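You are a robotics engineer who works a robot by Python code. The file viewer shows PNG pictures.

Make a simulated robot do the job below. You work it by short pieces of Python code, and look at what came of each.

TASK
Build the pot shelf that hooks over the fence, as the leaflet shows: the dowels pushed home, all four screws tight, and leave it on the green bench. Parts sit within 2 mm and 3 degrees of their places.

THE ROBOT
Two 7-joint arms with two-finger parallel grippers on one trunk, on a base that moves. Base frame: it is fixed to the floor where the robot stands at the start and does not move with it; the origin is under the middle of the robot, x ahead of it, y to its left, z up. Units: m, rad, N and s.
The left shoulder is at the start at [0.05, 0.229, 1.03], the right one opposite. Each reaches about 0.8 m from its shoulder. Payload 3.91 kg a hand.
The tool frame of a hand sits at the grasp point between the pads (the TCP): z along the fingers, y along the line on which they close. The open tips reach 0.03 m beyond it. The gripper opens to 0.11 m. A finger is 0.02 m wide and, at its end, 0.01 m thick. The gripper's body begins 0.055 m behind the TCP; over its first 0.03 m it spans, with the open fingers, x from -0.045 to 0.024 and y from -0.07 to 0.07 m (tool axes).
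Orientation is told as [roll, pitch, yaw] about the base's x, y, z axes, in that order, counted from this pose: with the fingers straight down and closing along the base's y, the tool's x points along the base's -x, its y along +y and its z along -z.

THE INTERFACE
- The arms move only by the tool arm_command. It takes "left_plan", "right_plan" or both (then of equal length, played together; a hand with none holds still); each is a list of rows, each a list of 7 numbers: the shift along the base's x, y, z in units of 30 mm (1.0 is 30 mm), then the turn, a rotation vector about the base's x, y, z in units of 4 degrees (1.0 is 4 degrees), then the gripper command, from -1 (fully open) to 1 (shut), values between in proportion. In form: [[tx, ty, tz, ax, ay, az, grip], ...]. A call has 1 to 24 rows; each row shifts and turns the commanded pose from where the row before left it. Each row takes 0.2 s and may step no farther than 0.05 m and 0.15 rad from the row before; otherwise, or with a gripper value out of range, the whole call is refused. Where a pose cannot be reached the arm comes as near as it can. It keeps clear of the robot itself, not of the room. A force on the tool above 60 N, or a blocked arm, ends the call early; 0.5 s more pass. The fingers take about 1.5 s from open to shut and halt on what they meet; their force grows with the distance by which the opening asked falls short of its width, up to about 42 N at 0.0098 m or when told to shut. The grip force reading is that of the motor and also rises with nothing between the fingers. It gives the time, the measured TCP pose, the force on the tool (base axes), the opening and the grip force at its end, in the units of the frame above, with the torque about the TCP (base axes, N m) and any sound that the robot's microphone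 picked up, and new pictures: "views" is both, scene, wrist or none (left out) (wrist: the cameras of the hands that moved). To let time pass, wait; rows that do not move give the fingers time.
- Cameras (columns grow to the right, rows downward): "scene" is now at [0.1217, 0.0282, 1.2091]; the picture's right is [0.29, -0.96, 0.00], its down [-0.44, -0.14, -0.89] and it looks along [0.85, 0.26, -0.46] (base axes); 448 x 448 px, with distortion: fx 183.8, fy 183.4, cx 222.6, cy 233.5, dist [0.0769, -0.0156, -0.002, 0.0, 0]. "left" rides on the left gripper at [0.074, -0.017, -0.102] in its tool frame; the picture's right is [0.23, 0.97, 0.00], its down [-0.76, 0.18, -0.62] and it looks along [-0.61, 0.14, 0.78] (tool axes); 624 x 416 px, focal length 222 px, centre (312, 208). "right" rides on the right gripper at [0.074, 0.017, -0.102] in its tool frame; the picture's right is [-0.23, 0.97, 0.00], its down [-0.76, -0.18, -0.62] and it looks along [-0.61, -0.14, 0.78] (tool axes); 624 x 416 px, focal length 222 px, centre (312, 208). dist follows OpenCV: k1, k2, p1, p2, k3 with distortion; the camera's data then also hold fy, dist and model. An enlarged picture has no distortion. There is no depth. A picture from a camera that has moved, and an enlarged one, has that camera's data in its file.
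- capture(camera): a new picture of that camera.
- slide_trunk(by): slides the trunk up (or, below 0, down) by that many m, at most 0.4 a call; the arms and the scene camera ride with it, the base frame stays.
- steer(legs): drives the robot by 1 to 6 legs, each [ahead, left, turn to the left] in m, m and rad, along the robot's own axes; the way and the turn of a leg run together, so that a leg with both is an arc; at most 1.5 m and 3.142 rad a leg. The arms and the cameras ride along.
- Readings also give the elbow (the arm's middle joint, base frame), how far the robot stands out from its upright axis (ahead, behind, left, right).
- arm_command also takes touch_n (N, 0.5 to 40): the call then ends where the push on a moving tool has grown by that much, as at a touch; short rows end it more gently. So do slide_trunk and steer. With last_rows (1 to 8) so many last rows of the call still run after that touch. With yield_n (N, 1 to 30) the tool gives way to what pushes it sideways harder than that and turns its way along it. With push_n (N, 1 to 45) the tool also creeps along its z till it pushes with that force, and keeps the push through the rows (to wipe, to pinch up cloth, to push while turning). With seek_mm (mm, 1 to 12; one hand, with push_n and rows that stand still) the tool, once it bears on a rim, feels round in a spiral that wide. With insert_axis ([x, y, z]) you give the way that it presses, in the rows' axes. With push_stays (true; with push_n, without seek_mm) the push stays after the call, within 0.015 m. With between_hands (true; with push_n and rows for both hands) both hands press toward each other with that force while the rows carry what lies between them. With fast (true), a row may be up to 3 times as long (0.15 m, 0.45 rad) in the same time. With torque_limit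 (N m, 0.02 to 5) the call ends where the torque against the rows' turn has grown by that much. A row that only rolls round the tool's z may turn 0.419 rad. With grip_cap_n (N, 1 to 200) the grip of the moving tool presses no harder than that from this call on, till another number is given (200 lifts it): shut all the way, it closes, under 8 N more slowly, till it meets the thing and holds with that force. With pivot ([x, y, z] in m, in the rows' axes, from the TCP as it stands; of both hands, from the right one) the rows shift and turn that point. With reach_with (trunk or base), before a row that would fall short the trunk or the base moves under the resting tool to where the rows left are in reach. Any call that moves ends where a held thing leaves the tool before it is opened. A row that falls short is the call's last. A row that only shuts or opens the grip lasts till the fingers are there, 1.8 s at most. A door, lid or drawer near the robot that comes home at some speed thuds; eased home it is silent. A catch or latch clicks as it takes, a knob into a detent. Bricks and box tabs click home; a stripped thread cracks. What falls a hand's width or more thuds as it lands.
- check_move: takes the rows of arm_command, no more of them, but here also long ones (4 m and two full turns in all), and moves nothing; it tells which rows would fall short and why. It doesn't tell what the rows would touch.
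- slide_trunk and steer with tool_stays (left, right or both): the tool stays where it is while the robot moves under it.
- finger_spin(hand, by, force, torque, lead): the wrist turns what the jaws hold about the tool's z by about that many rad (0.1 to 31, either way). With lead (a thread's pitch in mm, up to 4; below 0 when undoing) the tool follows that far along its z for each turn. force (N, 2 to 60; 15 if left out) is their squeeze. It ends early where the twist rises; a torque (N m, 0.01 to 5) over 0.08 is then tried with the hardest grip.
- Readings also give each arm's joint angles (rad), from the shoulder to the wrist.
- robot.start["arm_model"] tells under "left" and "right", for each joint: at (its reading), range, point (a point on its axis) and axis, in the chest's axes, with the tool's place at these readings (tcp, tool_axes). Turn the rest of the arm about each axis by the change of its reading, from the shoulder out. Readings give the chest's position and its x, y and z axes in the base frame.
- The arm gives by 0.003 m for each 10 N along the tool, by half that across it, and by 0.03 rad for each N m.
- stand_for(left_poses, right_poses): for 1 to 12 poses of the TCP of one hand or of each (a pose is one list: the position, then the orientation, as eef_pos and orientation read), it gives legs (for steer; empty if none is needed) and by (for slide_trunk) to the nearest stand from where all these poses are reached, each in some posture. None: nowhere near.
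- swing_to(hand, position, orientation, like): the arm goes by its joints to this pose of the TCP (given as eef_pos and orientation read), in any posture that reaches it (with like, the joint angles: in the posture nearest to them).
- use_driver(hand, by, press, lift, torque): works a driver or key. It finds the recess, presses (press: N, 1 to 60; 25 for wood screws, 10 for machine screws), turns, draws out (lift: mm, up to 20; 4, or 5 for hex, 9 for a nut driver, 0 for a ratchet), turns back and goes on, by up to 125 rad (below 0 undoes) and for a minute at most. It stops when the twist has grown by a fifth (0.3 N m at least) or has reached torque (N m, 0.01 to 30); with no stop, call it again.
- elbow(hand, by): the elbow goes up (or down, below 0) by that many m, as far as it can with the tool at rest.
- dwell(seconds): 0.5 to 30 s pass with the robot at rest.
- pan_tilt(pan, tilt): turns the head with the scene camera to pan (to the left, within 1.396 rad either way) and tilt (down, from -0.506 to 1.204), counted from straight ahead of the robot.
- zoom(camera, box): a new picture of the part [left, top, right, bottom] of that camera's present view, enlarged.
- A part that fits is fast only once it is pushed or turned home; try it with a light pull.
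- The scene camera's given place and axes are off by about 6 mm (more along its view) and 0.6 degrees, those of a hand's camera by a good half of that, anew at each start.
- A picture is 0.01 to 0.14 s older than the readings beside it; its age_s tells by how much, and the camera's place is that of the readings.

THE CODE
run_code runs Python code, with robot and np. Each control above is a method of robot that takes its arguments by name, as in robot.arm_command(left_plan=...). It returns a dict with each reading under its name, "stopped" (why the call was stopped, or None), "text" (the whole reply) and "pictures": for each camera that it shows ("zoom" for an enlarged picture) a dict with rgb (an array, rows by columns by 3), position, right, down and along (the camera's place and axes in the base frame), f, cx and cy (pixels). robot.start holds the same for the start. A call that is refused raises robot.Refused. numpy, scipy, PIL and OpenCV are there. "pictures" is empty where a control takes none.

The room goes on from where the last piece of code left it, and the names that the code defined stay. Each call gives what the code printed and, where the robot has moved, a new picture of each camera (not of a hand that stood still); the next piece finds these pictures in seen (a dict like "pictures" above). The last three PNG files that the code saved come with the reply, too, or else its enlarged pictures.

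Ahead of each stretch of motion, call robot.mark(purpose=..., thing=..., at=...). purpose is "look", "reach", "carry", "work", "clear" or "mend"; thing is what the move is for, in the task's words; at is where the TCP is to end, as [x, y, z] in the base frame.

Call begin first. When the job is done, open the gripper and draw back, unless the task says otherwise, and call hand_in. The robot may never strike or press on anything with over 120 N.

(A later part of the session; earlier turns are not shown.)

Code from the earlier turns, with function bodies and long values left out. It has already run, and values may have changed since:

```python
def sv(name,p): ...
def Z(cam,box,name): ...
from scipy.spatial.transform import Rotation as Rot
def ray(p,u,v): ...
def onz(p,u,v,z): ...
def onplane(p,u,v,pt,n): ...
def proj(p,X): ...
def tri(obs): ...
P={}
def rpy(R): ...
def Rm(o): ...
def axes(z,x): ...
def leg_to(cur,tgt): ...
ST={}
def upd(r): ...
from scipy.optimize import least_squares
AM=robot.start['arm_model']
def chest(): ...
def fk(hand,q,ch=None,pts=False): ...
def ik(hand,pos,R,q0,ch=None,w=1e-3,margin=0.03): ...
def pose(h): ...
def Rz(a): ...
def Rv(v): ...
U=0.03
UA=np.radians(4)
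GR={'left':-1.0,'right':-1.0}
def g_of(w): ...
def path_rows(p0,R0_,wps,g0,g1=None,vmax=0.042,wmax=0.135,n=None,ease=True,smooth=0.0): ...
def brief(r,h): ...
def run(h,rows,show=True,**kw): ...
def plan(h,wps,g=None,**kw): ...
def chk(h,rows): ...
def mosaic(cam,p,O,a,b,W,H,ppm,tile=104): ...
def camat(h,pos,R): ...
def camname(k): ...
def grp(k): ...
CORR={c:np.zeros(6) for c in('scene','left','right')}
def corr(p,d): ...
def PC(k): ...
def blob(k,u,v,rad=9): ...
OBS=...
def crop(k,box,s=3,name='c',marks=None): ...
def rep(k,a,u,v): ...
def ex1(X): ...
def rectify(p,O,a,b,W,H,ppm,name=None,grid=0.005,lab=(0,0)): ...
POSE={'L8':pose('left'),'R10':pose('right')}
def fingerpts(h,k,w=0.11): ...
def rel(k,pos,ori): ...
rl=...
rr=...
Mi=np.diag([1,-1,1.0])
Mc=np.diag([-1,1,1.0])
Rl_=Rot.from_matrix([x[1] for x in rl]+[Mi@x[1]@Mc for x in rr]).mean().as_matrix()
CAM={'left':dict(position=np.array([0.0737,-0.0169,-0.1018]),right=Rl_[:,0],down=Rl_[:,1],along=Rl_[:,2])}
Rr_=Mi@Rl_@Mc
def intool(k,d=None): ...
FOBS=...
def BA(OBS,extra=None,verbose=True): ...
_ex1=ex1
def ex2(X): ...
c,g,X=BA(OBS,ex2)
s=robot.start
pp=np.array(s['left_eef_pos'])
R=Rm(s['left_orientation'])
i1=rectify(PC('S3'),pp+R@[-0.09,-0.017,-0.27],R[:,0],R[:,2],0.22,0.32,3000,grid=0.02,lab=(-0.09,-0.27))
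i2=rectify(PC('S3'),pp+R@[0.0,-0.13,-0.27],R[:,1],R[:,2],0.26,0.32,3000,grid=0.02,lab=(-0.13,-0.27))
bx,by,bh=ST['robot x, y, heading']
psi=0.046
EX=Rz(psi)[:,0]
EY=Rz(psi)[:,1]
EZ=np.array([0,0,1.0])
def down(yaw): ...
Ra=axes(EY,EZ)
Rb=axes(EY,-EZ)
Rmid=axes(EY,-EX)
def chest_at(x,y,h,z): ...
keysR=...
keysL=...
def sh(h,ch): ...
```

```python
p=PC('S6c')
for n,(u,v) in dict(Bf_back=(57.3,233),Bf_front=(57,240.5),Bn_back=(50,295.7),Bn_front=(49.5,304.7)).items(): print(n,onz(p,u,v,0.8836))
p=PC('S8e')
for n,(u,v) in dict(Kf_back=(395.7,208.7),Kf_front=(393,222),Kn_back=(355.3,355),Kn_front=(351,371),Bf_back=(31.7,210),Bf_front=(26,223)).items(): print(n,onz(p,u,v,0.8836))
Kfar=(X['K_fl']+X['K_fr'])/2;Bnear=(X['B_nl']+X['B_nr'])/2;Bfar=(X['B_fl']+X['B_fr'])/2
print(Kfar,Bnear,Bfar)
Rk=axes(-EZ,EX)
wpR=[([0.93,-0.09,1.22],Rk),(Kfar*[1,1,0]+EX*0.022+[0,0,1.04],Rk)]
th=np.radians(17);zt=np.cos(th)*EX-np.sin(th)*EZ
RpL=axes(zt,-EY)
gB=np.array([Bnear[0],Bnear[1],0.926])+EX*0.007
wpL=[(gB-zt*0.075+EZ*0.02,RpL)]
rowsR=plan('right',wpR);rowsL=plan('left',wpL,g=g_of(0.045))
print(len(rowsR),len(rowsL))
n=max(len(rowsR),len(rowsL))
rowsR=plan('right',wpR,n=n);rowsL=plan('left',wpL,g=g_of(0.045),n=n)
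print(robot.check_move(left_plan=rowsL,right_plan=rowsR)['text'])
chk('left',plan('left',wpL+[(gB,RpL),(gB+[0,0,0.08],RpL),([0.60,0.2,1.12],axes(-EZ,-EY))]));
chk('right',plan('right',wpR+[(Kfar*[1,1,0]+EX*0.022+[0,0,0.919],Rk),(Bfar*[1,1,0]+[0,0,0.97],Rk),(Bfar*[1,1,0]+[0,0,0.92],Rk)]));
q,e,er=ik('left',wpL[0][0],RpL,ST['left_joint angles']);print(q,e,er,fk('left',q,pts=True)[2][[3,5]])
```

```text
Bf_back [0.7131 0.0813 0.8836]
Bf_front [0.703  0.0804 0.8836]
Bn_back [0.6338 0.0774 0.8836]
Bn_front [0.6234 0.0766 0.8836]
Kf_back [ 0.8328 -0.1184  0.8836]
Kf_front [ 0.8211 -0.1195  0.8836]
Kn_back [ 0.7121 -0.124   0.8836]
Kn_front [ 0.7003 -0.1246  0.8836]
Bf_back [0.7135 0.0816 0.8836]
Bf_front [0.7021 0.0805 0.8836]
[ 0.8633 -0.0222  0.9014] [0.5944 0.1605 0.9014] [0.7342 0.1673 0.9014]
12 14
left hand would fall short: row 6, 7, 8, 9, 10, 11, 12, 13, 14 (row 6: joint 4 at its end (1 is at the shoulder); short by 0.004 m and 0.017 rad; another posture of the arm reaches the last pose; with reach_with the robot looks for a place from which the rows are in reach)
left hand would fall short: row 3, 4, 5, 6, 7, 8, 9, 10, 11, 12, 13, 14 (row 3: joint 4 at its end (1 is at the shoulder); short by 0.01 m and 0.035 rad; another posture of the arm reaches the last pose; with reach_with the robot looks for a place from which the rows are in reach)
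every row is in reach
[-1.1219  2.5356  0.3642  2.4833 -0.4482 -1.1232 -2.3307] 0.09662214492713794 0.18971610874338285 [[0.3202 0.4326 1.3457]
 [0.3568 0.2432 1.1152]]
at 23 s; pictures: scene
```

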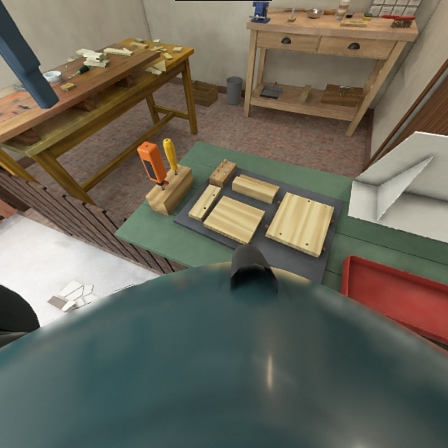

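```python
def margin(hand,q):
    rg=np.array(AM[hand]['range']);return np.minimum(q-rg[:,0],rg[:,1]-q)
def sols(hand,pos,R,ch=None,N=25,show=8,seed=0):
    rg=np.array(AM[hand]['range']);rng=np.random.default_rng(seed);out=[]
    for k in range(N):
        q,e,er=ik(hand,np.array(pos),R,rng.uniform(rg[:,0],rg[:,1]),ch)
        if e<0.001 and er<0.005: out.append(q)
    out.sort(key=lambda q:-margin(hand,q).min())
    for q in out[:show]: print('  ',q.round(2),'m',margin(hand,q).min().round(2),'el',fk(hand,q,ch,pts=True)[2][3].round(3))
    return out
print('prepick');o=sols('left',wpL[0][0],RpL)
print('pick');o=sols('left',gB,RpL)
print('pick cam left');o=sols('left',gB,axes(zt,EY))
chW=chest_at(0.29,0,-0.05,1.22)
print('ins_a');o=sols('left',keysL['ins_a'],axes(-EZ,-EY),chW)
print('d3');o=sols('left',keysL['d3'],axes(-EZ,-EY),chW)
```

```text
prepick
   [-0.32  0.36 -0.63  2.3  -0.45 -0.64  2.12] m 0.21 el [0.064 0.23  0.966]
   [ 0.31  0.75 -1.3   2.3   2.44  1.03 -0.26] m 0.21 el [0.162 0.385 1.023]
   [-0.56 -0.1  -0.34  2.3   0.15 -0.55  1.15] m 0.21 el [0.06  0.075 0.98 ]
   [ 1.33  0.49 -2.38  2.3   2.61  1.56  0.48] m 0.18 el [0.361 0.411 1.17 ]
   [-0.37  0.29 -0.57  2.3   2.77  0.61 -1.16] m 0.1 el [0.059 0.205 0.965]
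   [-0.62 -0.28 -0.26  2.3  -2.79  0.6  -2.33] m 0.07 el [0.075 0.026 0.997]
   [-0.62 -0.27 -0.26  2.3  -2.79  0.6  -2.33] m 0.07 el [0.075 0.026 0.997]
   [ 0.98  0.7  -2.01  2.3  -0.65 -1.36 -2.97] m 0.03 el [0.277 0.43  1.105]
pick
   [-0.12  0.25 -0.65  2.   -0.43 -0.56  2.15] m 0.51 el [0.13  0.225 0.947]
   [ 0.36  0.58 -1.23  2.    2.49  0.87 -0.25] m 0.37 el [0.201 0.358 1.001]
   [-0.35 -0.2  -0.29  2.    0.2  -0.49  1.07] m 0.2 el [0.13  0.076 0.959]
   [ 1.3   0.4  -2.32  2.    2.67  1.36  0.56] m 0.19 el [0.38  0.391 1.16 ]
   [-0.38 -0.34 -0.2   2.   -2.78  0.53 -2.36] m 0.06 el [0.142 0.039 0.973]
   [-0.17  0.18 -0.57  2.    2.8   0.52 -1.17] m 0.06 el [0.125 0.198 0.945]
   [-0.37 -0.29 -0.23  2.   -2.83  0.52 -2.27] m 0.03 el [0.137 0.051 0.968]
   [-0.19  0.15 -0.55  2.    2.83  0.52 -1.22] m 0.03 el [0.124 0.19  0.945]
pick cam left
   [ 0.58  0.62 -1.47  2.   -0.65 -0.98 -0.07] m 0.51 el [0.236 0.386 1.031]
   [-0.28 -0.02 -0.41  2.   -0.06 -0.48 -1.65] m 0.38 el [0.122 0.131 0.948]
   [-0.32 -0.13 -0.34  2.    0.1  -0.48 -1.91] m 0.27 el [0.126 0.097 0.954]
   [-0.37 -0.29 -0.23  2.   -2.83  0.52  0.87] m 0.03 el [0.137 0.051 0.968]
   [-0.39 -0.37 -0.18  2.    0.39 -0.54 -2.42] m 0.03 el [0.145 0.03  0.977]
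   [ 1.47  0.21 -2.54  2.    2.79  1.46 -2.34] m 0.03 el [0.426 0.354 1.205]
   [-0.39 -0.37 -0.18  2.   -2.75  0.54  0.72] m 0.03 el [0.145 0.03  0.977]
   [-0.39 -0.37 -0.18  2.    0.39 -0.54 -2.42] m 0.03 el [0.145 0.03  0.977]
ins_a
   [ 1.9   0.22 -1.78  1.61 -1.25  1.43 -0.14] m 0.57 el [0.645 0.261 1.315]
   [ 1.71  0.24 -1.55  1.61 -1.43  1.62 -0.1 ] m 0.39 el [0.657 0.265 1.262]
   [ 1.61  0.23 -1.43  1.61 -1.53  1.72 -0.09] m 0.29 el [0.659 0.263 1.235]
   [ 2.13  0.14 -2.07  1.61  2.16 -1.2   2.88] m 0.12 el [0.619 0.238 1.377]
   [ 1.36  0.16 -1.13  1.61 -1.78  1.98 -0.11] m 0.03 el [0.657 0.243 1.165]
   [ 2.48 -0.18 -2.54  1.61 -0.31  0.91 -0.7 ] m 0.03 el [0.547 0.151 1.449]
   [ 1.97  0.21 -1.86  1.61  1.96 -1.37  2.97] m 0.03 el [0.639 0.256 1.334]
d3
   [ 1.48  0.71 -1.76  0.96 -1.49  1.33 -1.23] m 0.67 el [0.607 0.401 1.194]
   [ 1.45  0.71 -1.69  0.96 -1.53  1.35 -1.23] m 0.65 el [0.606 0.401 1.189]
   [ 1.58  0.69 -1.97  0.96  1.81 -1.25  1.9 ] m 0.6 el [0.611 0.396 1.214]
   [ 1.18  0.67 -1.09  0.96 -1.95  1.57 -1.26] m 0.43 el [0.597 0.394 1.131]
   [ 1.67 -0.14  2.2   0.96 -2.04 -1.15  0.98] m 0.26 el [0.658 0.184 1.24 ]
   [ 1.25 -0.21  1.25  0.96  1.97  1.59 -2.18] m 0.2 el [0.642 0.167 1.128]
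   [ 0.91  0.19  0.16  0.96 -0.01 -1.89  1.42] m 0.12 el [0.607 0.276 1.05 ]
   [ 1.79 -0.02  2.54  0.96  0.72  1.01 -2.04] m 0.03 el [0.658 0.216 1.272]
at 23 s; pictures: none, as the robot has not moved
```

```python
RpL=axes(zt,EY)
th2=np.radians(35);Rsw=axes(np.cos(th2)*EX-np.sin(th2)*EZ,EY)
psw=np.array([0.53,0.17,1.03])
qsw,e,er=ik('left',psw,Rsw,[0.7,0.65,-1.5,2.2,-0.4,-1.0,-0.1]);print(qsw,e,er,margin('left',qsw).min())
q0=np.array(ST['left_joint angles'])
for s_ in np.linspace(0,1,11):
    p_,R_,pts_=fk('left',q0+(qsw-q0)*s_,pts=True);print(round(s_,1),p_.round(3),R_[:,2].round(2),'el',pts_[3].round(3),'wr',pts_[5].round(3))
q=qsw
for p_,R_ in[(gB-zt*0.06,RpL),(gB,RpL),(gB+[0,0,0.06],RpL),([0.59,0.18,1.06],axes(EX-EZ,EY)),([0.58,0.18,1.12],axes(-EZ,EY))]:
    q,e,er=ik('left',np.array(p_),R_,q);print(q.round(2),round(e,4),margin('left',q).min().round(2),fk('left',q,pts=True)[2][3])
```

```text
[ 0.9325  0.7615 -1.5048  2.4833  0.0726 -1.3981 -0.2793] 0.008218672712788502 0.002345548946766783 0.03000000000000025
0.0 [0.397 0.328 1.317] [-0.  0. -1.] el [0.112 0.404 1.449] wr [0.397 0.328 1.507]
0.1 [0.422 0.329 1.289] [ 0.25 -0.28 -0.93] el [0.082 0.421 1.412] wr [0.375 0.382 1.465]
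0.2 [0.452 0.329 1.275] [ 0.49 -0.48 -0.73] el [0.061 0.436 1.369] wr [0.358 0.42  1.413]
0.3 [0.483 0.333 1.269] [ 0.7  -0.55 -0.45] el [0.052 0.449 1.323] wr [0.35  0.438 1.355]
0.4 [0.513 0.34  1.261] [ 0.84 -0.51 -0.18] el [0.054 0.458 1.276] wr [0.353 0.436 1.296]
0.5 [0.541 0.344 1.243] [ 0.93 -0.37 -0.  ] el [0.069 0.465 1.23 ] wr [0.365 0.415 1.243]
0.6 [0.566 0.337 1.211] [ 0.98 -0.21  0.06] el [0.094 0.467 1.19 ] wr [0.381 0.378 1.2  ]
0.7 [0.584 0.311 1.167] [ 1.   -0.09 -0.02] el [0.128 0.466 1.156] wr [0.395 0.327 1.17 ]
0.8 [0.589 0.267 1.117] [ 0.98 -0.02 -0.18] el [0.17  0.461 1.131] wr [0.402 0.271 1.151]
0.9 [0.573 0.215 1.068] [ 0.92  0.01 -0.38] el [0.215 0.451 1.115] wr [0.398 0.213 1.14 ]
1.0 [0.537 0.17  1.026] [ 0.82  0.04 -0.57] el [0.263 0.437 1.109] wr [0.382 0.162 1.135]
[ 0.7   0.73 -1.72  2.2  -0.71 -1.17  0.04] 0.0 0.32 [0.2331 0.414  1.061 ]
[ 0.76  0.62 -1.68  2.   -0.63 -1.07  0.07] 0.0 0.51 [0.2669 0.4    1.057 ]
[ 0.85  0.65 -1.64  2.17 -0.47 -1.16 -0.05] 0.0 0.35 [0.2757 0.4136 1.0788]
[ 1.19  0.67 -1.41  2.31  0.57 -1.41 -0.37] 0.0 0.21 [0.3148 0.4368 1.1583]
[ 1.4   0.39 -1.17  1.81  1.49 -1.93 -0.6 ] 0.0 0.08 [0.3938 0.3922 1.2067]
at 23 s; pictures: none, as the robot has not moved
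```

```python
def snap(cam,key,box=None,name=None):
    if box is None: P[key]=robot.capture(camera=cam)['pictures'][cam]
    else: P[key]=robot.zoom(camera=cam,box=[int(b) for b in box])['pictures']['zoom']
    if cam!='scene': POSE[grp(key)]=pose(cam)
    if name: sv(name,P[key])
    return P[key]
def zoom_at(cam,key,Xw,half=52,name=None):
    """enlarged picture round the world point(s)"""
    base=robot.capture(camera=cam)['pictures'][cam];uv=proj(corr(base,CORR[cam]),Xw).mean(0);H,W=base['rgb'].shape[:2]
    hw=half;hh=half*H/W;u=np.clip(uv[0],hw,W-hw);v=np.clip(uv[1],hh,H-hh)
    return snap(cam,key,[round(u-hw),round(v-hh),round(u+hw),round(v+hh)],name)
pK=Kfar*[1,1,0]+EX*0.02
robot.mark(purpose='reach',thing='back board',at=list(pK+[0,0,0.919]))
r=run('right',plan('right',[([0.93,-0.09,1.22],Rk),(pK+[0,0,1.04],Rk)]))
snap('right','R11')
zoom_at('right','R11a',X['K_d'],130,'z1');zoom_at('right','R11b',[X['K_c1'],X['K_c2']],100,'z2');zoom_at('right','R11c',[X['H_p1'],X['B_fr']],110,'z3')
```

```text
t=25.5 stop=None 
 right pos=[0.8854, -0.0192, 1.0398] ori=[0.002, 0.0, -3.092] F=[0.2, -0.2, 0.2] M=[0.01, -0.01, 0.03] w=0.1099 gf=0.0 q=[1.679, 0.511, -1.885, 0.993, -1.346, 1.408, 0.848] el=[0.6852, -0.2394, 1.2735]
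 extra {"right joints allow a turn about the tool's z of": [2.094, -3.84]}
at 26 s; pictures: scene, right, z1.png, z2.png, z3.png
```

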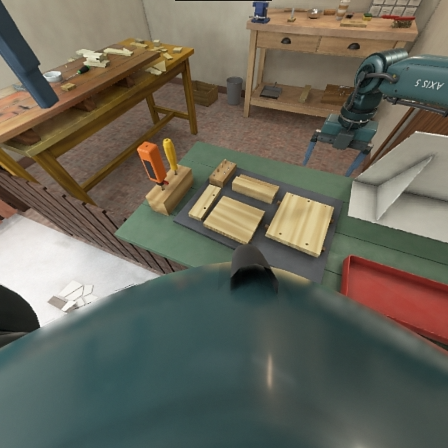

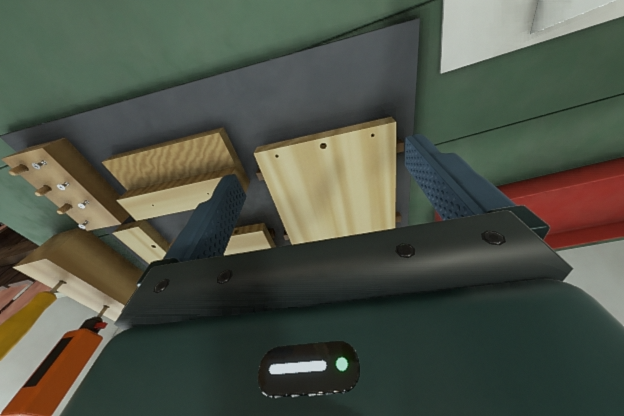

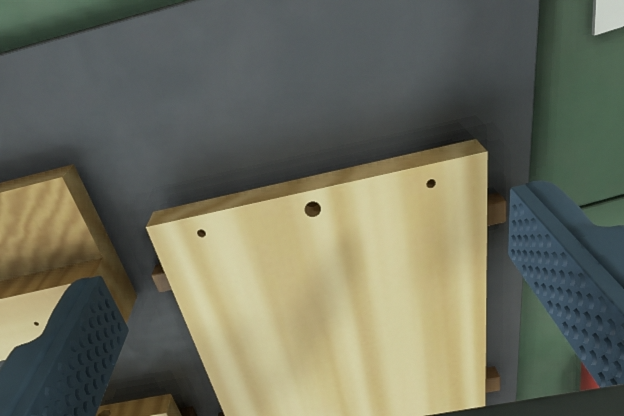

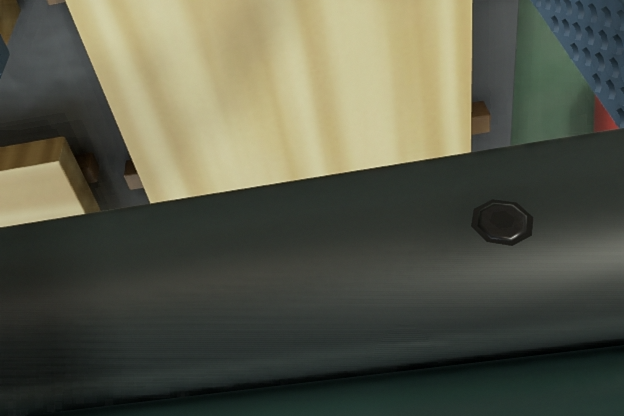

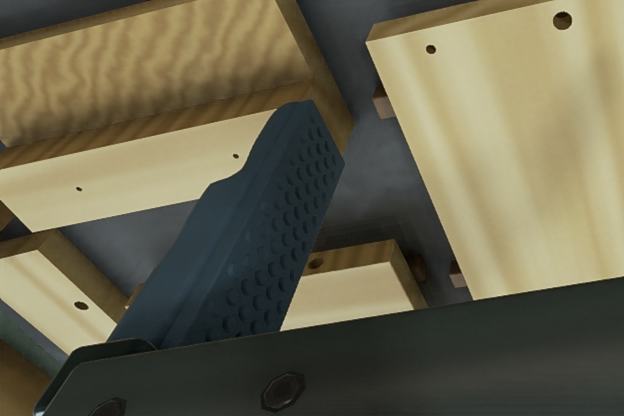

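```python
zoom_at('right','R11d',[X['s3'],X['d2']],70,'z1')
def addobs(k,names,rad=8):
    for n in names:
        u,v=proj(PC(k),X[n])[0];ub,vb=blob(k,u,v,rad);rep(n,k,ub,vb);print(k,n,round(ub-u,1),round(vb-v,1))
addobs('R11a',['K_d'],13);addobs('R11a',['K_s1','K_s2']);addobs('R11c',['H_p1','H_p2','L_h2'])
crop('R11a',(130,120,520,300),3,'z2',proj(PC('R11a'),[X['K_fl'],X['K_fr']]))
print(proj(PC('R11d'),[X[k] for k in('s1','s2','s3','s4','d1','d2','d3')]).round(1))
```

```text
R11a K_d 0.0 0.8
R11a K_s1 -0.6 0.7
R11a K_s2 0.0 1.0
R11c H_p1 0.6 0.7
R11c H_p2 0.6 0.7
R11c L_h2 0.8 0.4
[[369.7 365.7]
 [368.  274.5]
 [277.9 192.3]
 [164.5  92.8]
 [269.6 305.6]
 [173.  223.5]
 [ 54.9 124.5]]
at 26 s; pictures: z1.png, z2.png
```

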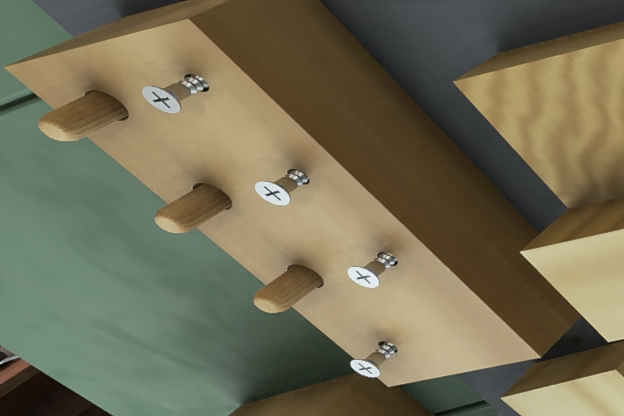

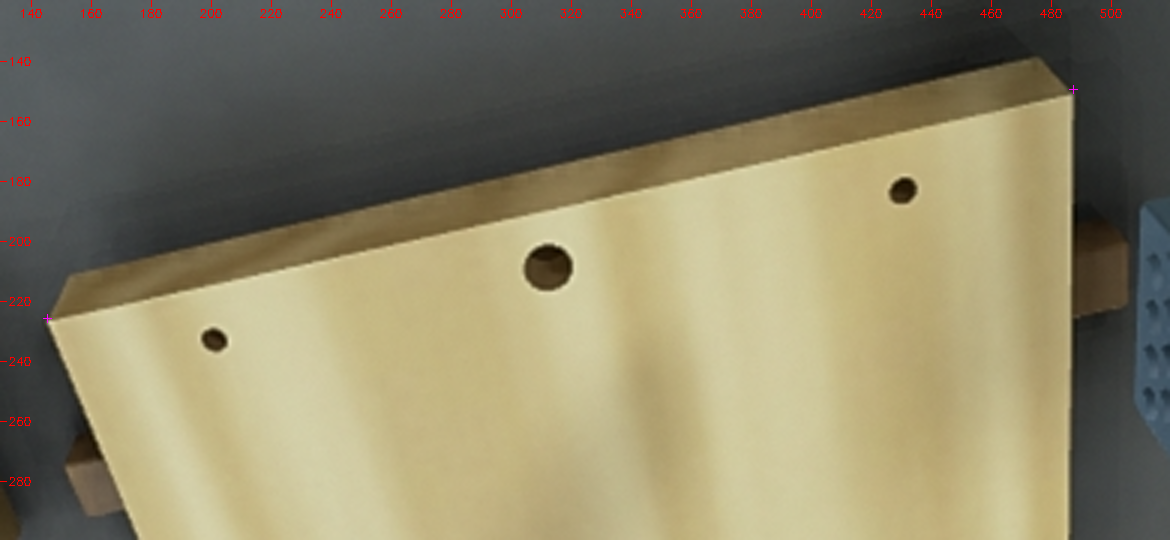

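```python
for n,(u,v) in dict(s1=(365,368),s2=(364,277),s3=(273,193),s4=(161,99),d1=(264,303),d2=(166,222),d3=(52,128)).items(): rep(n,'R11d',u,v)
rep('K_fl','R11a',145.7,226.7);rep('K_fr','R11a',487.3,151)
OBS['blk_fl']=[('R11d',5,67),('S8c',108,80)];OBS['blk_fr']=[('R11d',190,18),('S8c',177,103),('S6b',204,100)];OBS['blk_nr']=[('R11d',540,358),('S8c',99,203),('S6b',175,155)];OBS['blk_nl']=[('R11d',388,386),('S8c',24,175),('S6b',106,153)]
c,g,X=BA(OBS,ex2);CORR.update(c)
for k in X:
    if k[0] in 'sdbK' : print(k,X[k])
Kfar=(X['K_fl']+X['K_fr'])/2;pK=Kfar*[1,1,0]+EX*0.02
r=run('right',plan('right',[(pK+[0,0,0.919],Rk)],vmax=0.03),touch_n=None) if False else run('right',plan('right',[(pK+[0,0,0.919],Rk)],vmax=0.03))
robot.mark(purpose='work',thing='back board',at=list(pK-EX*0.038+[0,0,0.919]))
r=run('right',plan('right',[(pK-EX*0.038+[0,0,0.919],Rk)],vmax=0.008))
```

```text
scene [ 0.129  -2.452  -1.4148  6.7687 -4.1621 13.2934] sd [1.1716 1.0835 1.1589 1.2842 1.5306 1.2427]
left [ 2.5504 -2.4023 -3.4928 -0.1046  0.1088  0.7266] sd [0.2887 0.3758 1.0445 1.8677 1.6225 0.9004]
right [-4.7042  2.3153  1.8812 -3.8209  1.6249 -1.2012] sd [0.231  0.3428 1.0044 1.5073 1.2393 0.9177]
finger [0.084  0.7325 0.0583]
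R8a {'L_nr': [1.8, -0.5], 'l_nr': [-1.6, -0.1]}
S6c {'H_nr': [-2.0, -0.0]}
L8b {'L_nl': [-0.8, -2.5], 'L_nr': [-2.1, 0.7]}
S6b {'H_nl': [-0.3, 2.2]}
S8c {'blk_fr': [0.4, 2.0]}
S6d {'Y_top': [1.8, -1.1]}
K_d [ 0.8541 -0.0226  0.9021]
K_s1 [ 0.8566 -0.0777  0.9021]
K_s2 [0.8517 0.0322 0.9021]
K_c1 [ 0.6829 -0.0705  0.9021]
K_c2 [0.6796 0.0095 0.9021]
K_nr [ 0.6672 -0.1113  0.9021]
K_nl [0.6597 0.0485 0.902 ]
K_fl [0.8595 0.0576 0.902 ]
K_fr [ 0.8669 -0.1022  0.9021]
b_nl [0.5909 0.2405 0.8843]
sn_tb [0.7039 0.0656 0.8843]
sn_tf [0.6923 0.0647 0.8842]
sn_bf [0.6923 0.0647 0.873 ]
sf_tb [0.8241 0.0708 0.8843]
sf_tf [0.8121 0.0703 0.8842]
sf_bf [0.8122 0.0703 0.873 ]
s1 [0.8006 0.331  0.9115]
s2 [0.8326 0.3015 0.9115]
s3 [0.8627 0.3023 0.9113]
s4 [0.8928 0.3051 0.9116]
d1 [0.8318 0.3319 0.9161]
d2 [0.8617 0.3329 0.9161]
d3 [0.8919 0.3341 0.916 ]
blk_fl [0.9057 0.3469 0.9043]
blk_fr [0.9083 0.2894 0.9028]
blk_nr [0.7886 0.2844 0.9033]
blk_nl [0.7863 0.3435 0.9034]
t=27.2 stop=None 
 right pos=[0.8799, -0.0234, 0.9188] ori=[0.003, -0.002, -3.101] F=[-0.5, -0.3, 0.2] M=[-0.01, 0.01, 0.0] w=0.1099 gf=0.0 q=[1.459, 0.463, -1.906, 0.894, -1.4, 1.213, 0.824] el=[0.6851, -0.2281, 1.2123]
 extra {"right joints allow a turn about the tool's z of": [2.269, -3.84]}
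t=28.6 stop=None 
 right pos=[0.8495, -0.0216, 0.9192] ori=[-0.008, -0.002, -3.093] F=[3.1, -1.0, -0.1] M=[0.02, -0.09, 0.0] w=0.1099 gf=0.2 q=[1.489, 0.539, -1.929, 1.108, -1.445, 1.18, 0.956] el=[0.6841, -0.2502, 1.2201]
 extra {"right joints allow a turn about the tool's z of": [2.094, -3.84]}
at 29 s; pictures: scene, right
```

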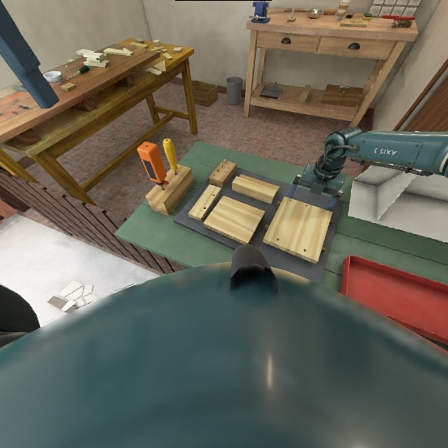

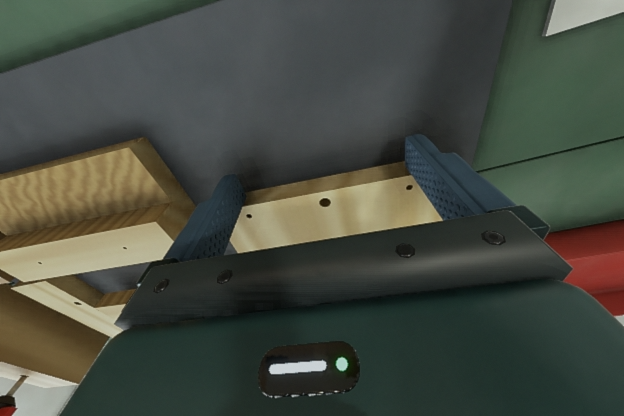

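```python
snap('right','R12')
def est(h,key):
    """TCP from the camera's given place"""
    c=P[key];C=np.stack([c['right'],c['down'],c['along']],1);n=CAM[h];N=np.stack([n['right'],n['down'],n['along']],1)
    R=Rot.from_matrix(C@N.T).as_matrix();return c['position']-R@n['position'],R
print(est('right','R12')[0],ST['right_eef_pos'],fk('right',ST['right_joint angles'])[0])
zK=0.902
for n,(u,v),rad in[('d',(325,202),9),('s1',(409,187),6),('s2',(249,216),6)]:
    print(n,onz(PC('R12'),*blob('R12',u,v,rad),zK))
for n,(u,v) in[('H_p1',(125,248)),('H_p2',(40,263))]: print(n,onz(PC('R12'),*blob('R12',u,v,4),X[n][2]),X[n])
snap('scene','S12',[258,180,343,265],'z1')
```

```text
[ 0.8494 -0.0207  0.9184] [0.8495, -0.0216, 0.9192] [ 0.85   -0.0225  0.9188]
d [ 0.8318 -0.0213  0.902 ]
s1 [ 0.8344 -0.0756  0.902 ]
s2 [0.8292 0.0331 0.902 ]
H_p1 [0.8235 0.1286 0.9122] [0.8219 0.1289 0.9122]
H_p2 [0.8193 0.2072 0.9121] [0.8176 0.2088 0.9121]
at 29 s; pictures: z1.png
```

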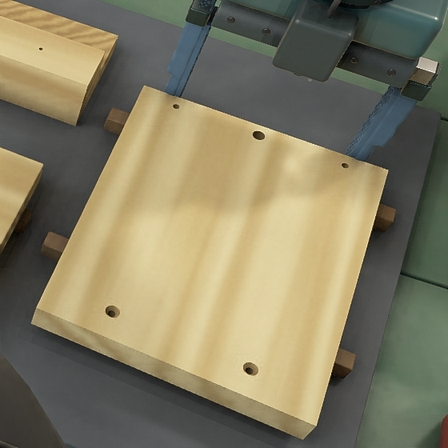

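```python
def rel_rows(h,d,n=None,g=None,rv=None,vmax=0.01):
    d=np.array(d,float);rv=np.zeros(3) if rv is None else np.array(rv,float)
    if n is None: n=max(1,int(np.ceil(max(np.linalg.norm(d)/vmax,np.linalg.norm(rv)/0.1))))
    return [[float(x) for x in list(d/n/U)+list(rv/n/UA)+[GR[h] if g is None else g]] for _ in range(n)]
r=run('right',rel_rows('right',-EX*0.006,n=2))
Bfar=(X['B_fl']+X['B_fr'])/2;Bnear=(X['B_nl']+X['B_nr'])/2
pB=Bfar*[1,1,0]+EX*0.002
robot.mark(purpose='reach',thing='floor board',at=list(pB+[0,0,0.94]))
p0,_=pose('right')
rows=plan('right',[(p0+EX*0.006+[0,0,0.03],Rk),(p0+[-0.01,0.03,0.07],Rk),(pB+[0.02,-0.03,0.99],Rk),(pB+[0,0,0.95],Rk)],vmax=0.03)
for k,x in enumerate(rows): x[6]=-1.0 if k<2 else 0.96
r=run('right',rows)
robot.mark(purpose='reach',thing='floor board',at=list(gB))
th2=np.radians(20);Rsw=axes(np.cos(th2)*EX-np.sin(th2)*EZ,EY);psw=np.array([0.535,0.16,1.0])
qsw,e,er=ik('left',psw,Rsw,[0.7,0.7,-1.65,2.2,-0.55,-1.1,0]);print(qsw,e)
r=upd(robot.swing_to(hand='left',position=list(psw),orientation=list(rpy(Rsw)),like=list(qsw)));brief(r,'left')
```

```text
t=29.3 stop=None 
 right pos=[0.8433, -0.0221, 0.9208] ori=[-0.008, -0.002, -3.093] F=[1.8, 0.6, -1.0] M=[0.03, -0.04, -0.02] w=0.1099 gf=0.0 q=[1.494, 0.552, -1.932, 1.143, -1.454, 1.175, 0.981] el=[0.6856, -0.2518, 1.2207]
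 extra {"right joints allow a turn about the tool's z of": [2.094, -3.84]}
t=32.0 stop=None 
 right pos=[0.7352, 0.1657, 0.9481] ori=[0.006, -0.001, -3.097] F=[0.5, 0.1, -0.6] M=[-0.05, -0.04, -0.01] w=0.0029 gf=0.0 q=[1.525, 0.082, -1.908, 1.014, -1.426, 1.265, 1.323] el=[0.6571, -0.1098, 1.2288]
 extra {"right joints allow a turn about the tool's z of": [1.745, -4.189]}
[ 0.7535  0.7661 -1.6307  2.4012 -0.4864 -1.2691 -0.1357] 1.4925800220323472e-06
Traceback (most recent call last):
  File "code44", line 16, in <module>
    r=upd(robot.swing_to(hand='left',position=list(psw),orientation=list(rpy(Rsw)),like=list(qsw)));brief(r,'left')
          ~~~~~~~~~~~~~~^^^^^^^^^^^^^^^^^^^^^^^^^^^^^^^^^^^^^^^^^^^^^^^^^^^^^^^^^^^^^^^^^^^^^^^^^^
Refused: it found no way there; nothing moved
at 32 s; pictures: scene, right
```

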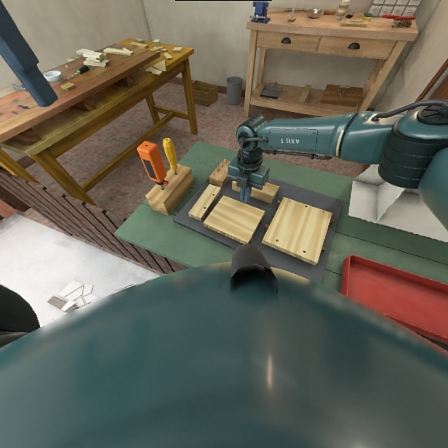

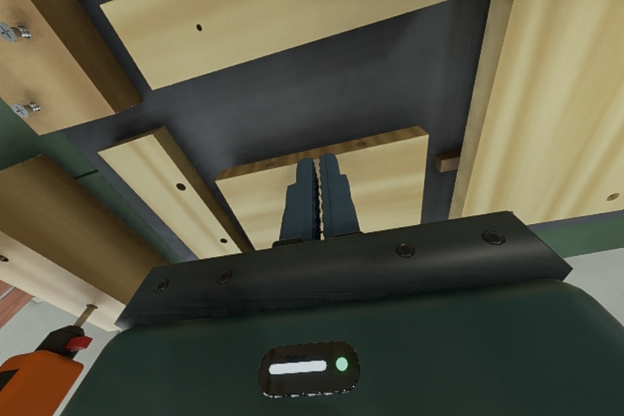

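```python
cands=[([0.57,0.18,1.02],17),([0.58,0.2,1.06],17),([0.58,0.22,1.1],25),([0.60,0.22,1.15],10)]
for psw,a in cands:
    th2=np.radians(a);Rsw=axes(np.cos(th2)*EX-np.sin(th2)*EZ,EY);psw=np.array(psw)
    qsw,e,er=ik('left',psw,Rsw,[0.7,0.7,-1.65,2.2,-0.55,-1.1,0]);print(psw,qsw,e)
    try:
        r=upd(robot.swing_to(hand='left',position=[float(x) for x in psw],orientation=[float(x) for x in rpy(Rsw)],like=[float(x) for x in qsw]));brief(r,'left');break
    except robot.Refused as ex: print(ex)
```

```text
[0.57 0.18 1.02] [ 0.8373  0.7811 -1.5757  2.345  -0.4184 -1.1811 -0.1177] 1.4444931702090758e-06
it found no way there; nothing moved
[0.58 0.2  1.06] [ 0.9503  0.8394 -1.5174  2.3969 -0.247  -1.1635 -0.1577] 2.574484618435903e-06
t=36.2 stop=None 
 left pos=[0.5817, 0.2006, 1.0597] ori=[1.278, -0.004, -1.525] F=[-0.3, -0.5, -0.4] M=[-0.02, 0.0, 0.0] w=0.11 gf=0.0 q=[0.904, 0.843, -1.48, 2.388, -0.258, -1.141, -0.178] el=[0.2396, 0.4474, 1.117]
at 36 s; pictures: scene, left
```

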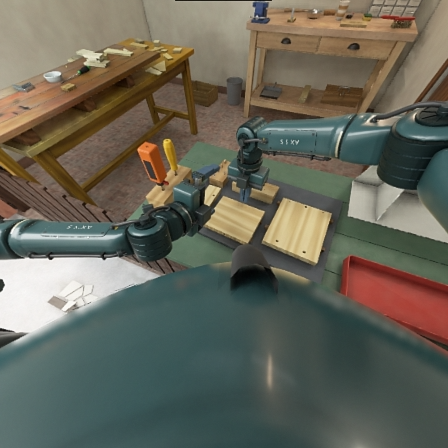

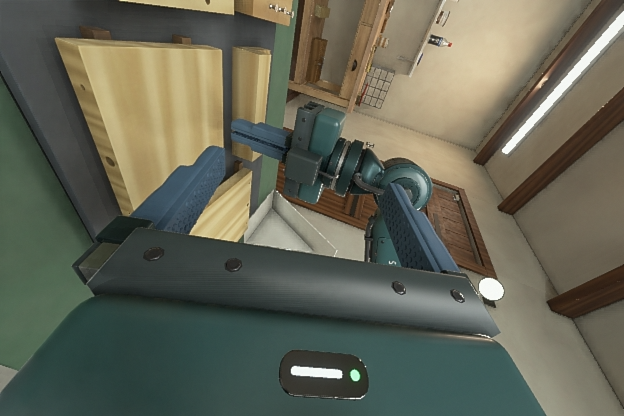

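```python
snap('left','L13');snap('right','R13')
zoom_at('left','L13a',[X['B_nr'],X['B_d'],X['B_fr']],120,'z1')
zoom_at('right','R13a',[X['B_fl'],X['B_fr']],140,'z2')
crop('L13a',(0,0,624,416),2,'z1',proj(PC('L13a'),[X[k] for k in('B_nr','B_fr','B_d','B_p1','B_p2','H_nr','h_fr')]))
crop('R13a',(0,0,624,416),2,'z2',proj(PC('R13a'),[X[k] for k in('B_fl','B_fr','L_fl','L_fr','L_h1','L_h2','sn_tb')]))
```

```text
at 36 s; pictures: z1.png, z2.png
```

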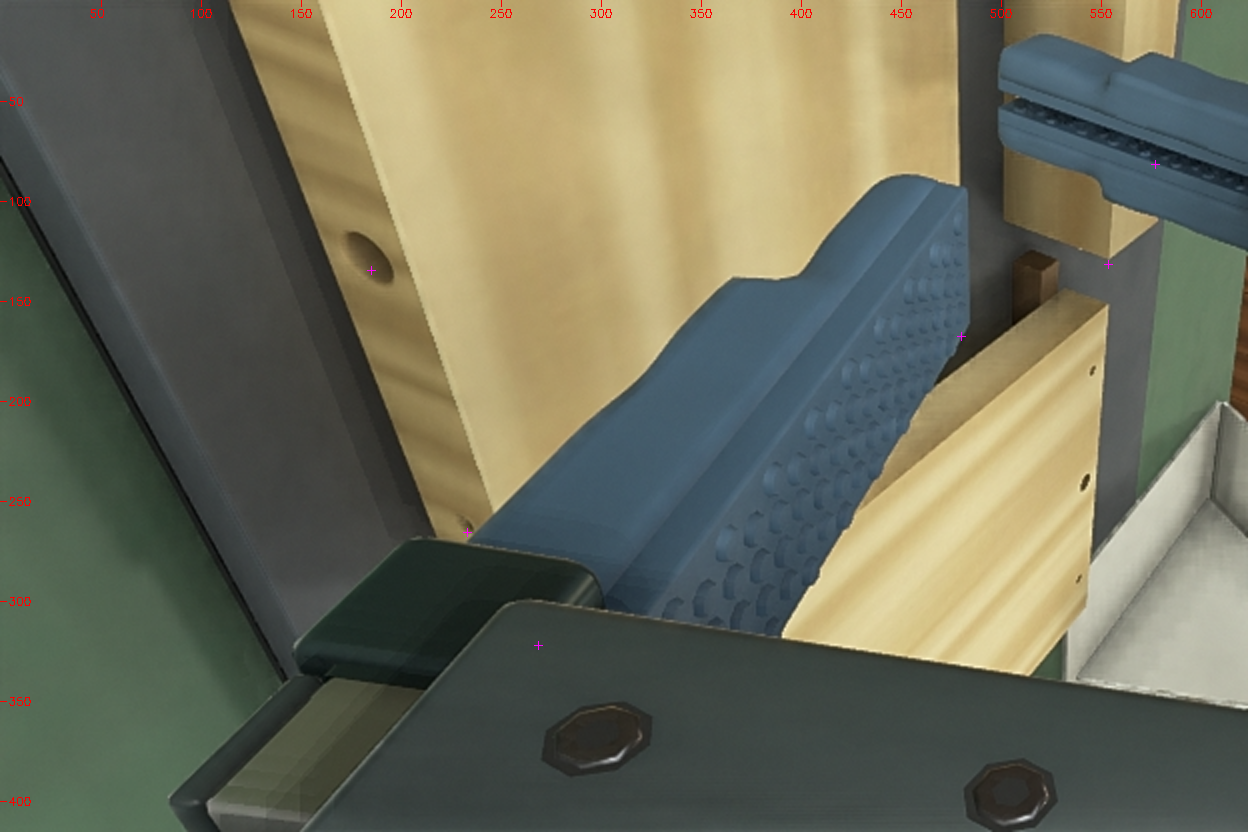

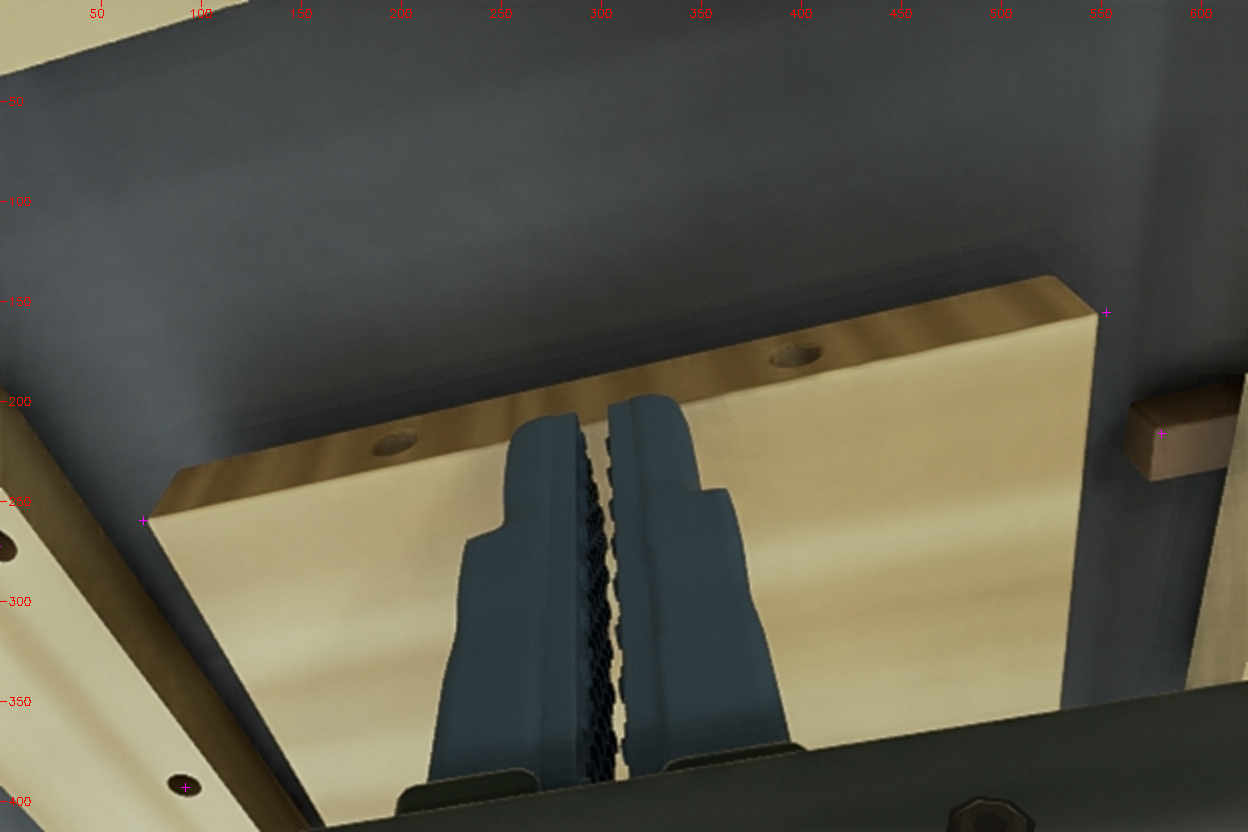

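```python
rep('B_fl','R13a',73.3,259.5);rep('B_fr','R13a',548,156.2);addobs('R13a',['L_h1'],13)
rep('B_d','L13a',184.3,128);rep('H_nr','L13a',553.8,128.5)
rep('B_p2','L13',*blob('L13',85,88,4));rep('B_nl','L13',55,39);rep('B_fl','L13',222,49)
c,g,X=BA(OBS,ex2);CORR.update(c)
print({k:(v*1000).round(1) for k,v in g.items()})
for k in('B_nl','B_nr','B_fl','B_fr','mat_NL'): print(k,X[k])
zB=X['B_nl'][2]
Bfar=(X['B_fl']+X['B_fr'])/2;Bnear=(X['B_nl']+X['B_nr'])/2
piv=Bfar-EX*0.025-EZ*0.018
phi=np.radians(17);zt=np.cos(phi)*EX-np.sin(phi)*EZ;nt=np.sin(phi)*EX+np.cos(phi)*EZ
gB=piv-zt*0.115+nt*0.009;print('gB',gB)
RpL=axes(zt,EY)
rowsL=plan('left',[(gB-zt*0.047+EZ*0.03,RpL),(gB-zt*0.045,RpL)],g=g_of(0.046),vmax=0.03)
chk('left',rowsL+rel_rows('left',zt*0.045,n=2));
```

```text
R13a L_h1 -0.2 -1.0
scene [-0.1584 -2.1734 -1.2502  6.6234 -4.6696 13.4158] sd [1.1258 0.9774 0.9494 1.2744 1.493  1.225 ]
left [ 2.4982 -2.403  -3.2935 -0.3194  0.3566  0.7439] sd [0.2727 0.355  0.6934 1.6629 1.5351 0.8741]
right [-4.7284  2.3886  2.0241 -3.5262  1.766  -1.0797] sd [0.2215 0.3269 0.6677 1.4073 1.2015 0.9117]
finger [ 0.0668  0.6399 -0.0496]
R8a {'L_nr': [1.8, -0.5], 'l_nr': [-1.7, -0.1]}
S6c {'H_nr': [-2.0, -0.1]}
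L8b {'Y_top': [1.6, 0.2], 'L_nl': [-0.8, -2.5], 'L_nr': [-2.1, 0.7]}
S6b {'b_nl': [0.1, 1.6], 'H_nl': [-0.3, 2.2]}
S8c {'blk_fr': [0.4, 2.0]}
L13 {'B_nl': [20.3, 4.7]}
S6d {'Y_top': [1.8, -1.1]}
{'L13': array([-0.7,  1.2,  0.9, -0.4, -0.3, -0.2]), 'L8': array([ 0.7, -0.3, -0.4,  0.1,  0.3,  0. ]), 'R10': array([-0.1, -0.8, -0.2,  0.3, -0.5,  0.8]), 'R11': array([-0.6, -0.4,  0.4,  0. ,  0.1,  0. ]), 'R13': array([-0.1,  0.2, -1.1,  0. ,  0. , -0.1]), 'R8': array([ 0.1, -0.3, -0.3,  0.1,  0.1,  0.6]), 'S6': array([-0.1,  0.6, -0.2,  0.1,  0.3, -0.3]), 'S8': array([ 0.1, -0.7,  0.1,  0. , -0.3,  0.5])}
B_nl [0.5905 0.2413 0.9013]
B_nr [0.5978 0.0815 0.9014]
B_fl [0.7304 0.2476 0.9014]
B_fr [0.7376 0.088  0.9014]
mat_NL [0.5626 0.3531 0.8724]
gB [0.6018 0.1617 0.9256]
every row is in reach
at 36 s; pictures: scene
```

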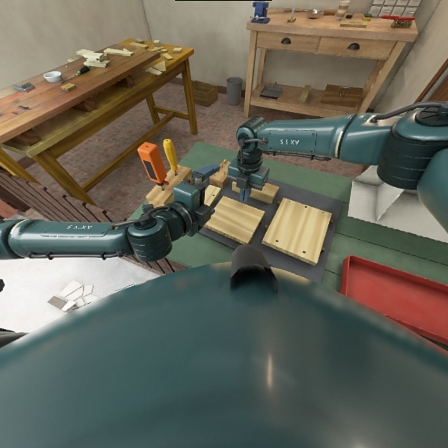

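```python
OBS['B_nl']=[o for o in OBS['B_nl'] if o[0]!='L13']
def run2(rowsL,rowsR,**kw):
    n=max(len(rowsL),len(rowsR))
    rowsL=rowsL+[[0,0,0,0,0,0,rowsL[-1][6]]]*(n-len(rowsL));rowsR=rowsR+[[0,0,0,0,0,0,rowsR[-1][6]]]*(n-len(rowsR))
    for i in range(0,n,24):
        r=upd(robot.arm_command(left_plan=rowsL[i:i+24],right_plan=rowsR[i:i+24],**kw))
        GR['left']=rowsL[min(i+23,n-1)][6];GR['right']=rowsR[min(i+23,n-1)][6]
        if r['stopped']: break
    brief(r,['left','right']);return r
print(ST['right_eef_pos'],est('right','R13')[0])
robot.mark(purpose='work',thing='floor board',at=list(pB+EX*0.004+[0,0,0.9245]))
rowsR=rel_rows('right',[0,0,-0.016],n=3)+rel_rows('right',EX*0.004-EZ*0.0075,n=4)
r=run2(rowsL,rowsR)
snap('left','L14');snap('right','R14')
zoom_at('left','L14a',[gB+zt*0.02],150,'z1')
```

```text
[0.7352, 0.1658, 0.9479] [0.7347 0.1656 0.948 ]
t=37.9 stop=None 
 left pos=[0.5579, 0.1578, 0.939] ori=[1.274, 0.008, -1.528] F=[-0.2, -0.8, -0.2] M=[0.01, 0.0, 0.0] w=0.0465 gf=0.1 q=[0.637, 0.703, -1.625, 2.147, -0.693, -1.11, -0.009] el=[0.232, 0.405, 1.0488]
 right pos=[0.7403, 0.1679, 0.9272] ori=[0.005, 0.002, -3.098] F=[0.9, -1.8, 4.6] M=[-0.01, 0.05, -0.01] w=0.0029 gf=0.1 q=[1.478, 0.054, -1.918, 0.941, -1.438, 1.237, 1.286] el=[0.652, -0.1032, 1.2142]
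 extra {"left joints allow a turn about the tool's z of": [3.665, -3.84], "right joints allow a turn about the tool's z of": [1.745, -4.189]}
at 38 s; pictures: scene, right, left, z1.png
```

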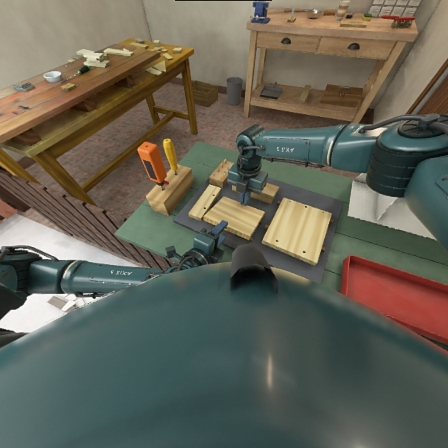

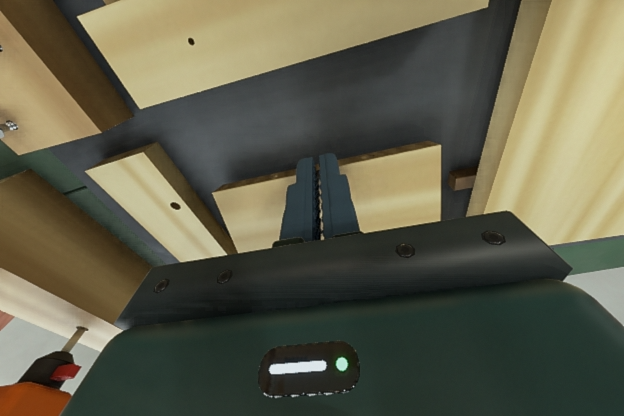

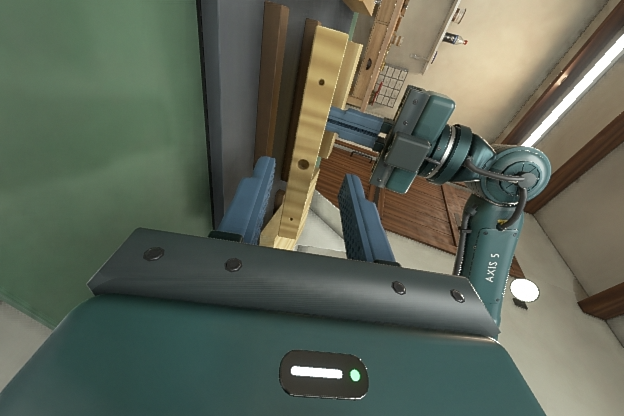

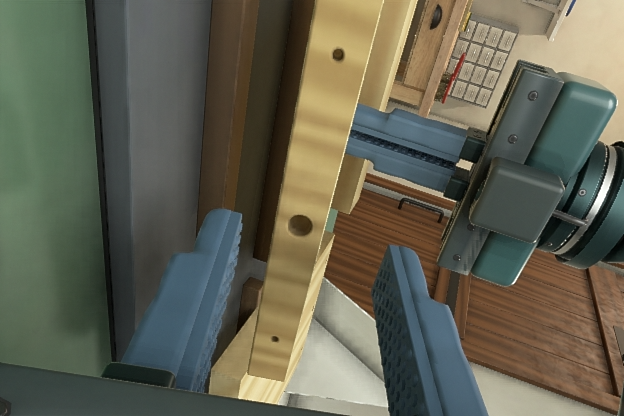

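```python
def fitpose(obs,p0,R0_,wp=0.01,wr=0.05,verbose=True):
    """obs: (picture, model point, u, v); returns pose of the model"""
    def f(x):
        R=Rv(x[3:])@R0_
        return np.r_[np.concatenate([(proj(p,p0+x[:3]+R@np.array(m))[0]-[u,v])/0.5 for p,m,u,v in obs]),x[:3]/wp,x[3:]/wr]
    s=least_squares(f,np.zeros(6),x_scale=1e-3,loss='soft_l1',f_scale=2)
    sd=np.sqrt(np.diag(np.linalg.inv(s.jac.T@s.jac)))
    if verbose: print('res px',(s.fun[:2*len(obs)]*0.5).round(1),'sd',(sd*1000).round(1))
    return p0+s.x[:3],Rv(s.x[3:])@R0_
k='L14a';p=PC(k)
ob=[(p,[0,0.055,0],*blob(k,338,55,10)),(p,[0,0,0],*blob(k,300,225,15)),(p,[0,-0.055,0],*blob(k,275,339,6))]
pe,Re=fitpose(ob,gB,np.stack([zt,EY,nt],1),wr=0.004)
print(pe,pe-gB,'tilt',np.degrees(np.arcsin((pe[2]-piv[2]-0.0087)/0.115)))
pp,R=est('left','L14');print('in tool',R.T@(pe-pp),pp)
```

```text
res px [ 0.  -0.1 -0.1  0.2  0.1 -0.1] sd [0.5 0.2 0.1 2.1 4.  3.8]
[0.6028 0.1626 0.9205] [ 0.001   0.0008 -0.0052] tilt 14.271158204237679
in tool [ 0.0013 -0.0042  0.0462] [0.56   0.1593 0.938 ]
at 38 s; pictures: none, as the robot has not moved
```

```python
robot.mark(purpose='reach',thing='floor board',at=list(gB))
tgt=np.array([0.6040,0.1626,0.9255])
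pl=(np.array(ST['left_eef_pos'])+pp)/2
rowsL=rel_rows('left',[0,0,0],n=2,g=g_of(0.036))+rel_rows('left',tgt-pl,n=4,g=g_of(0.036))
rowsR=rel_rows('right',EX*0.0007-EZ*0.0012,n=1)
r=run2(rowsL,rowsR)
snap('left','L15');zoom_at('left','L15a',[tgt],150,'z1')
```

```text
t=40.2 stop=None 
 left pos=[0.6015, 0.1632, 0.9263] ori=[1.274, 0.008, -1.528] F=[0.8, -0.2, -0.2] M=[0.0, 0.02, -0.02] w=0.0364 gf=0.0 q=[0.695, 0.63, -1.6, 2.002, -0.634, -1.037, 0.016] el=[0.2577, 0.3961, 1.045]
 right pos=[0.74, 0.1665, 0.9268] ori=[0.004, 0.004, -3.098] F=[1.3, 0.7, 5.0] M=[-0.02, -0.01, 0.03] w=0.0028 gf=0.0 q=[1.478, 0.056, -1.918, 0.942, -1.44, 1.236, 1.288] el=[0.652, -0.1032, 1.2142]
 extra {"left joints allow a turn about the tool's z of": [3.84, -3.665], "right joints allow a turn about the tool's z of": [1.745, -4.189]}
at 40 s; pictures: scene, left, z1.png
```

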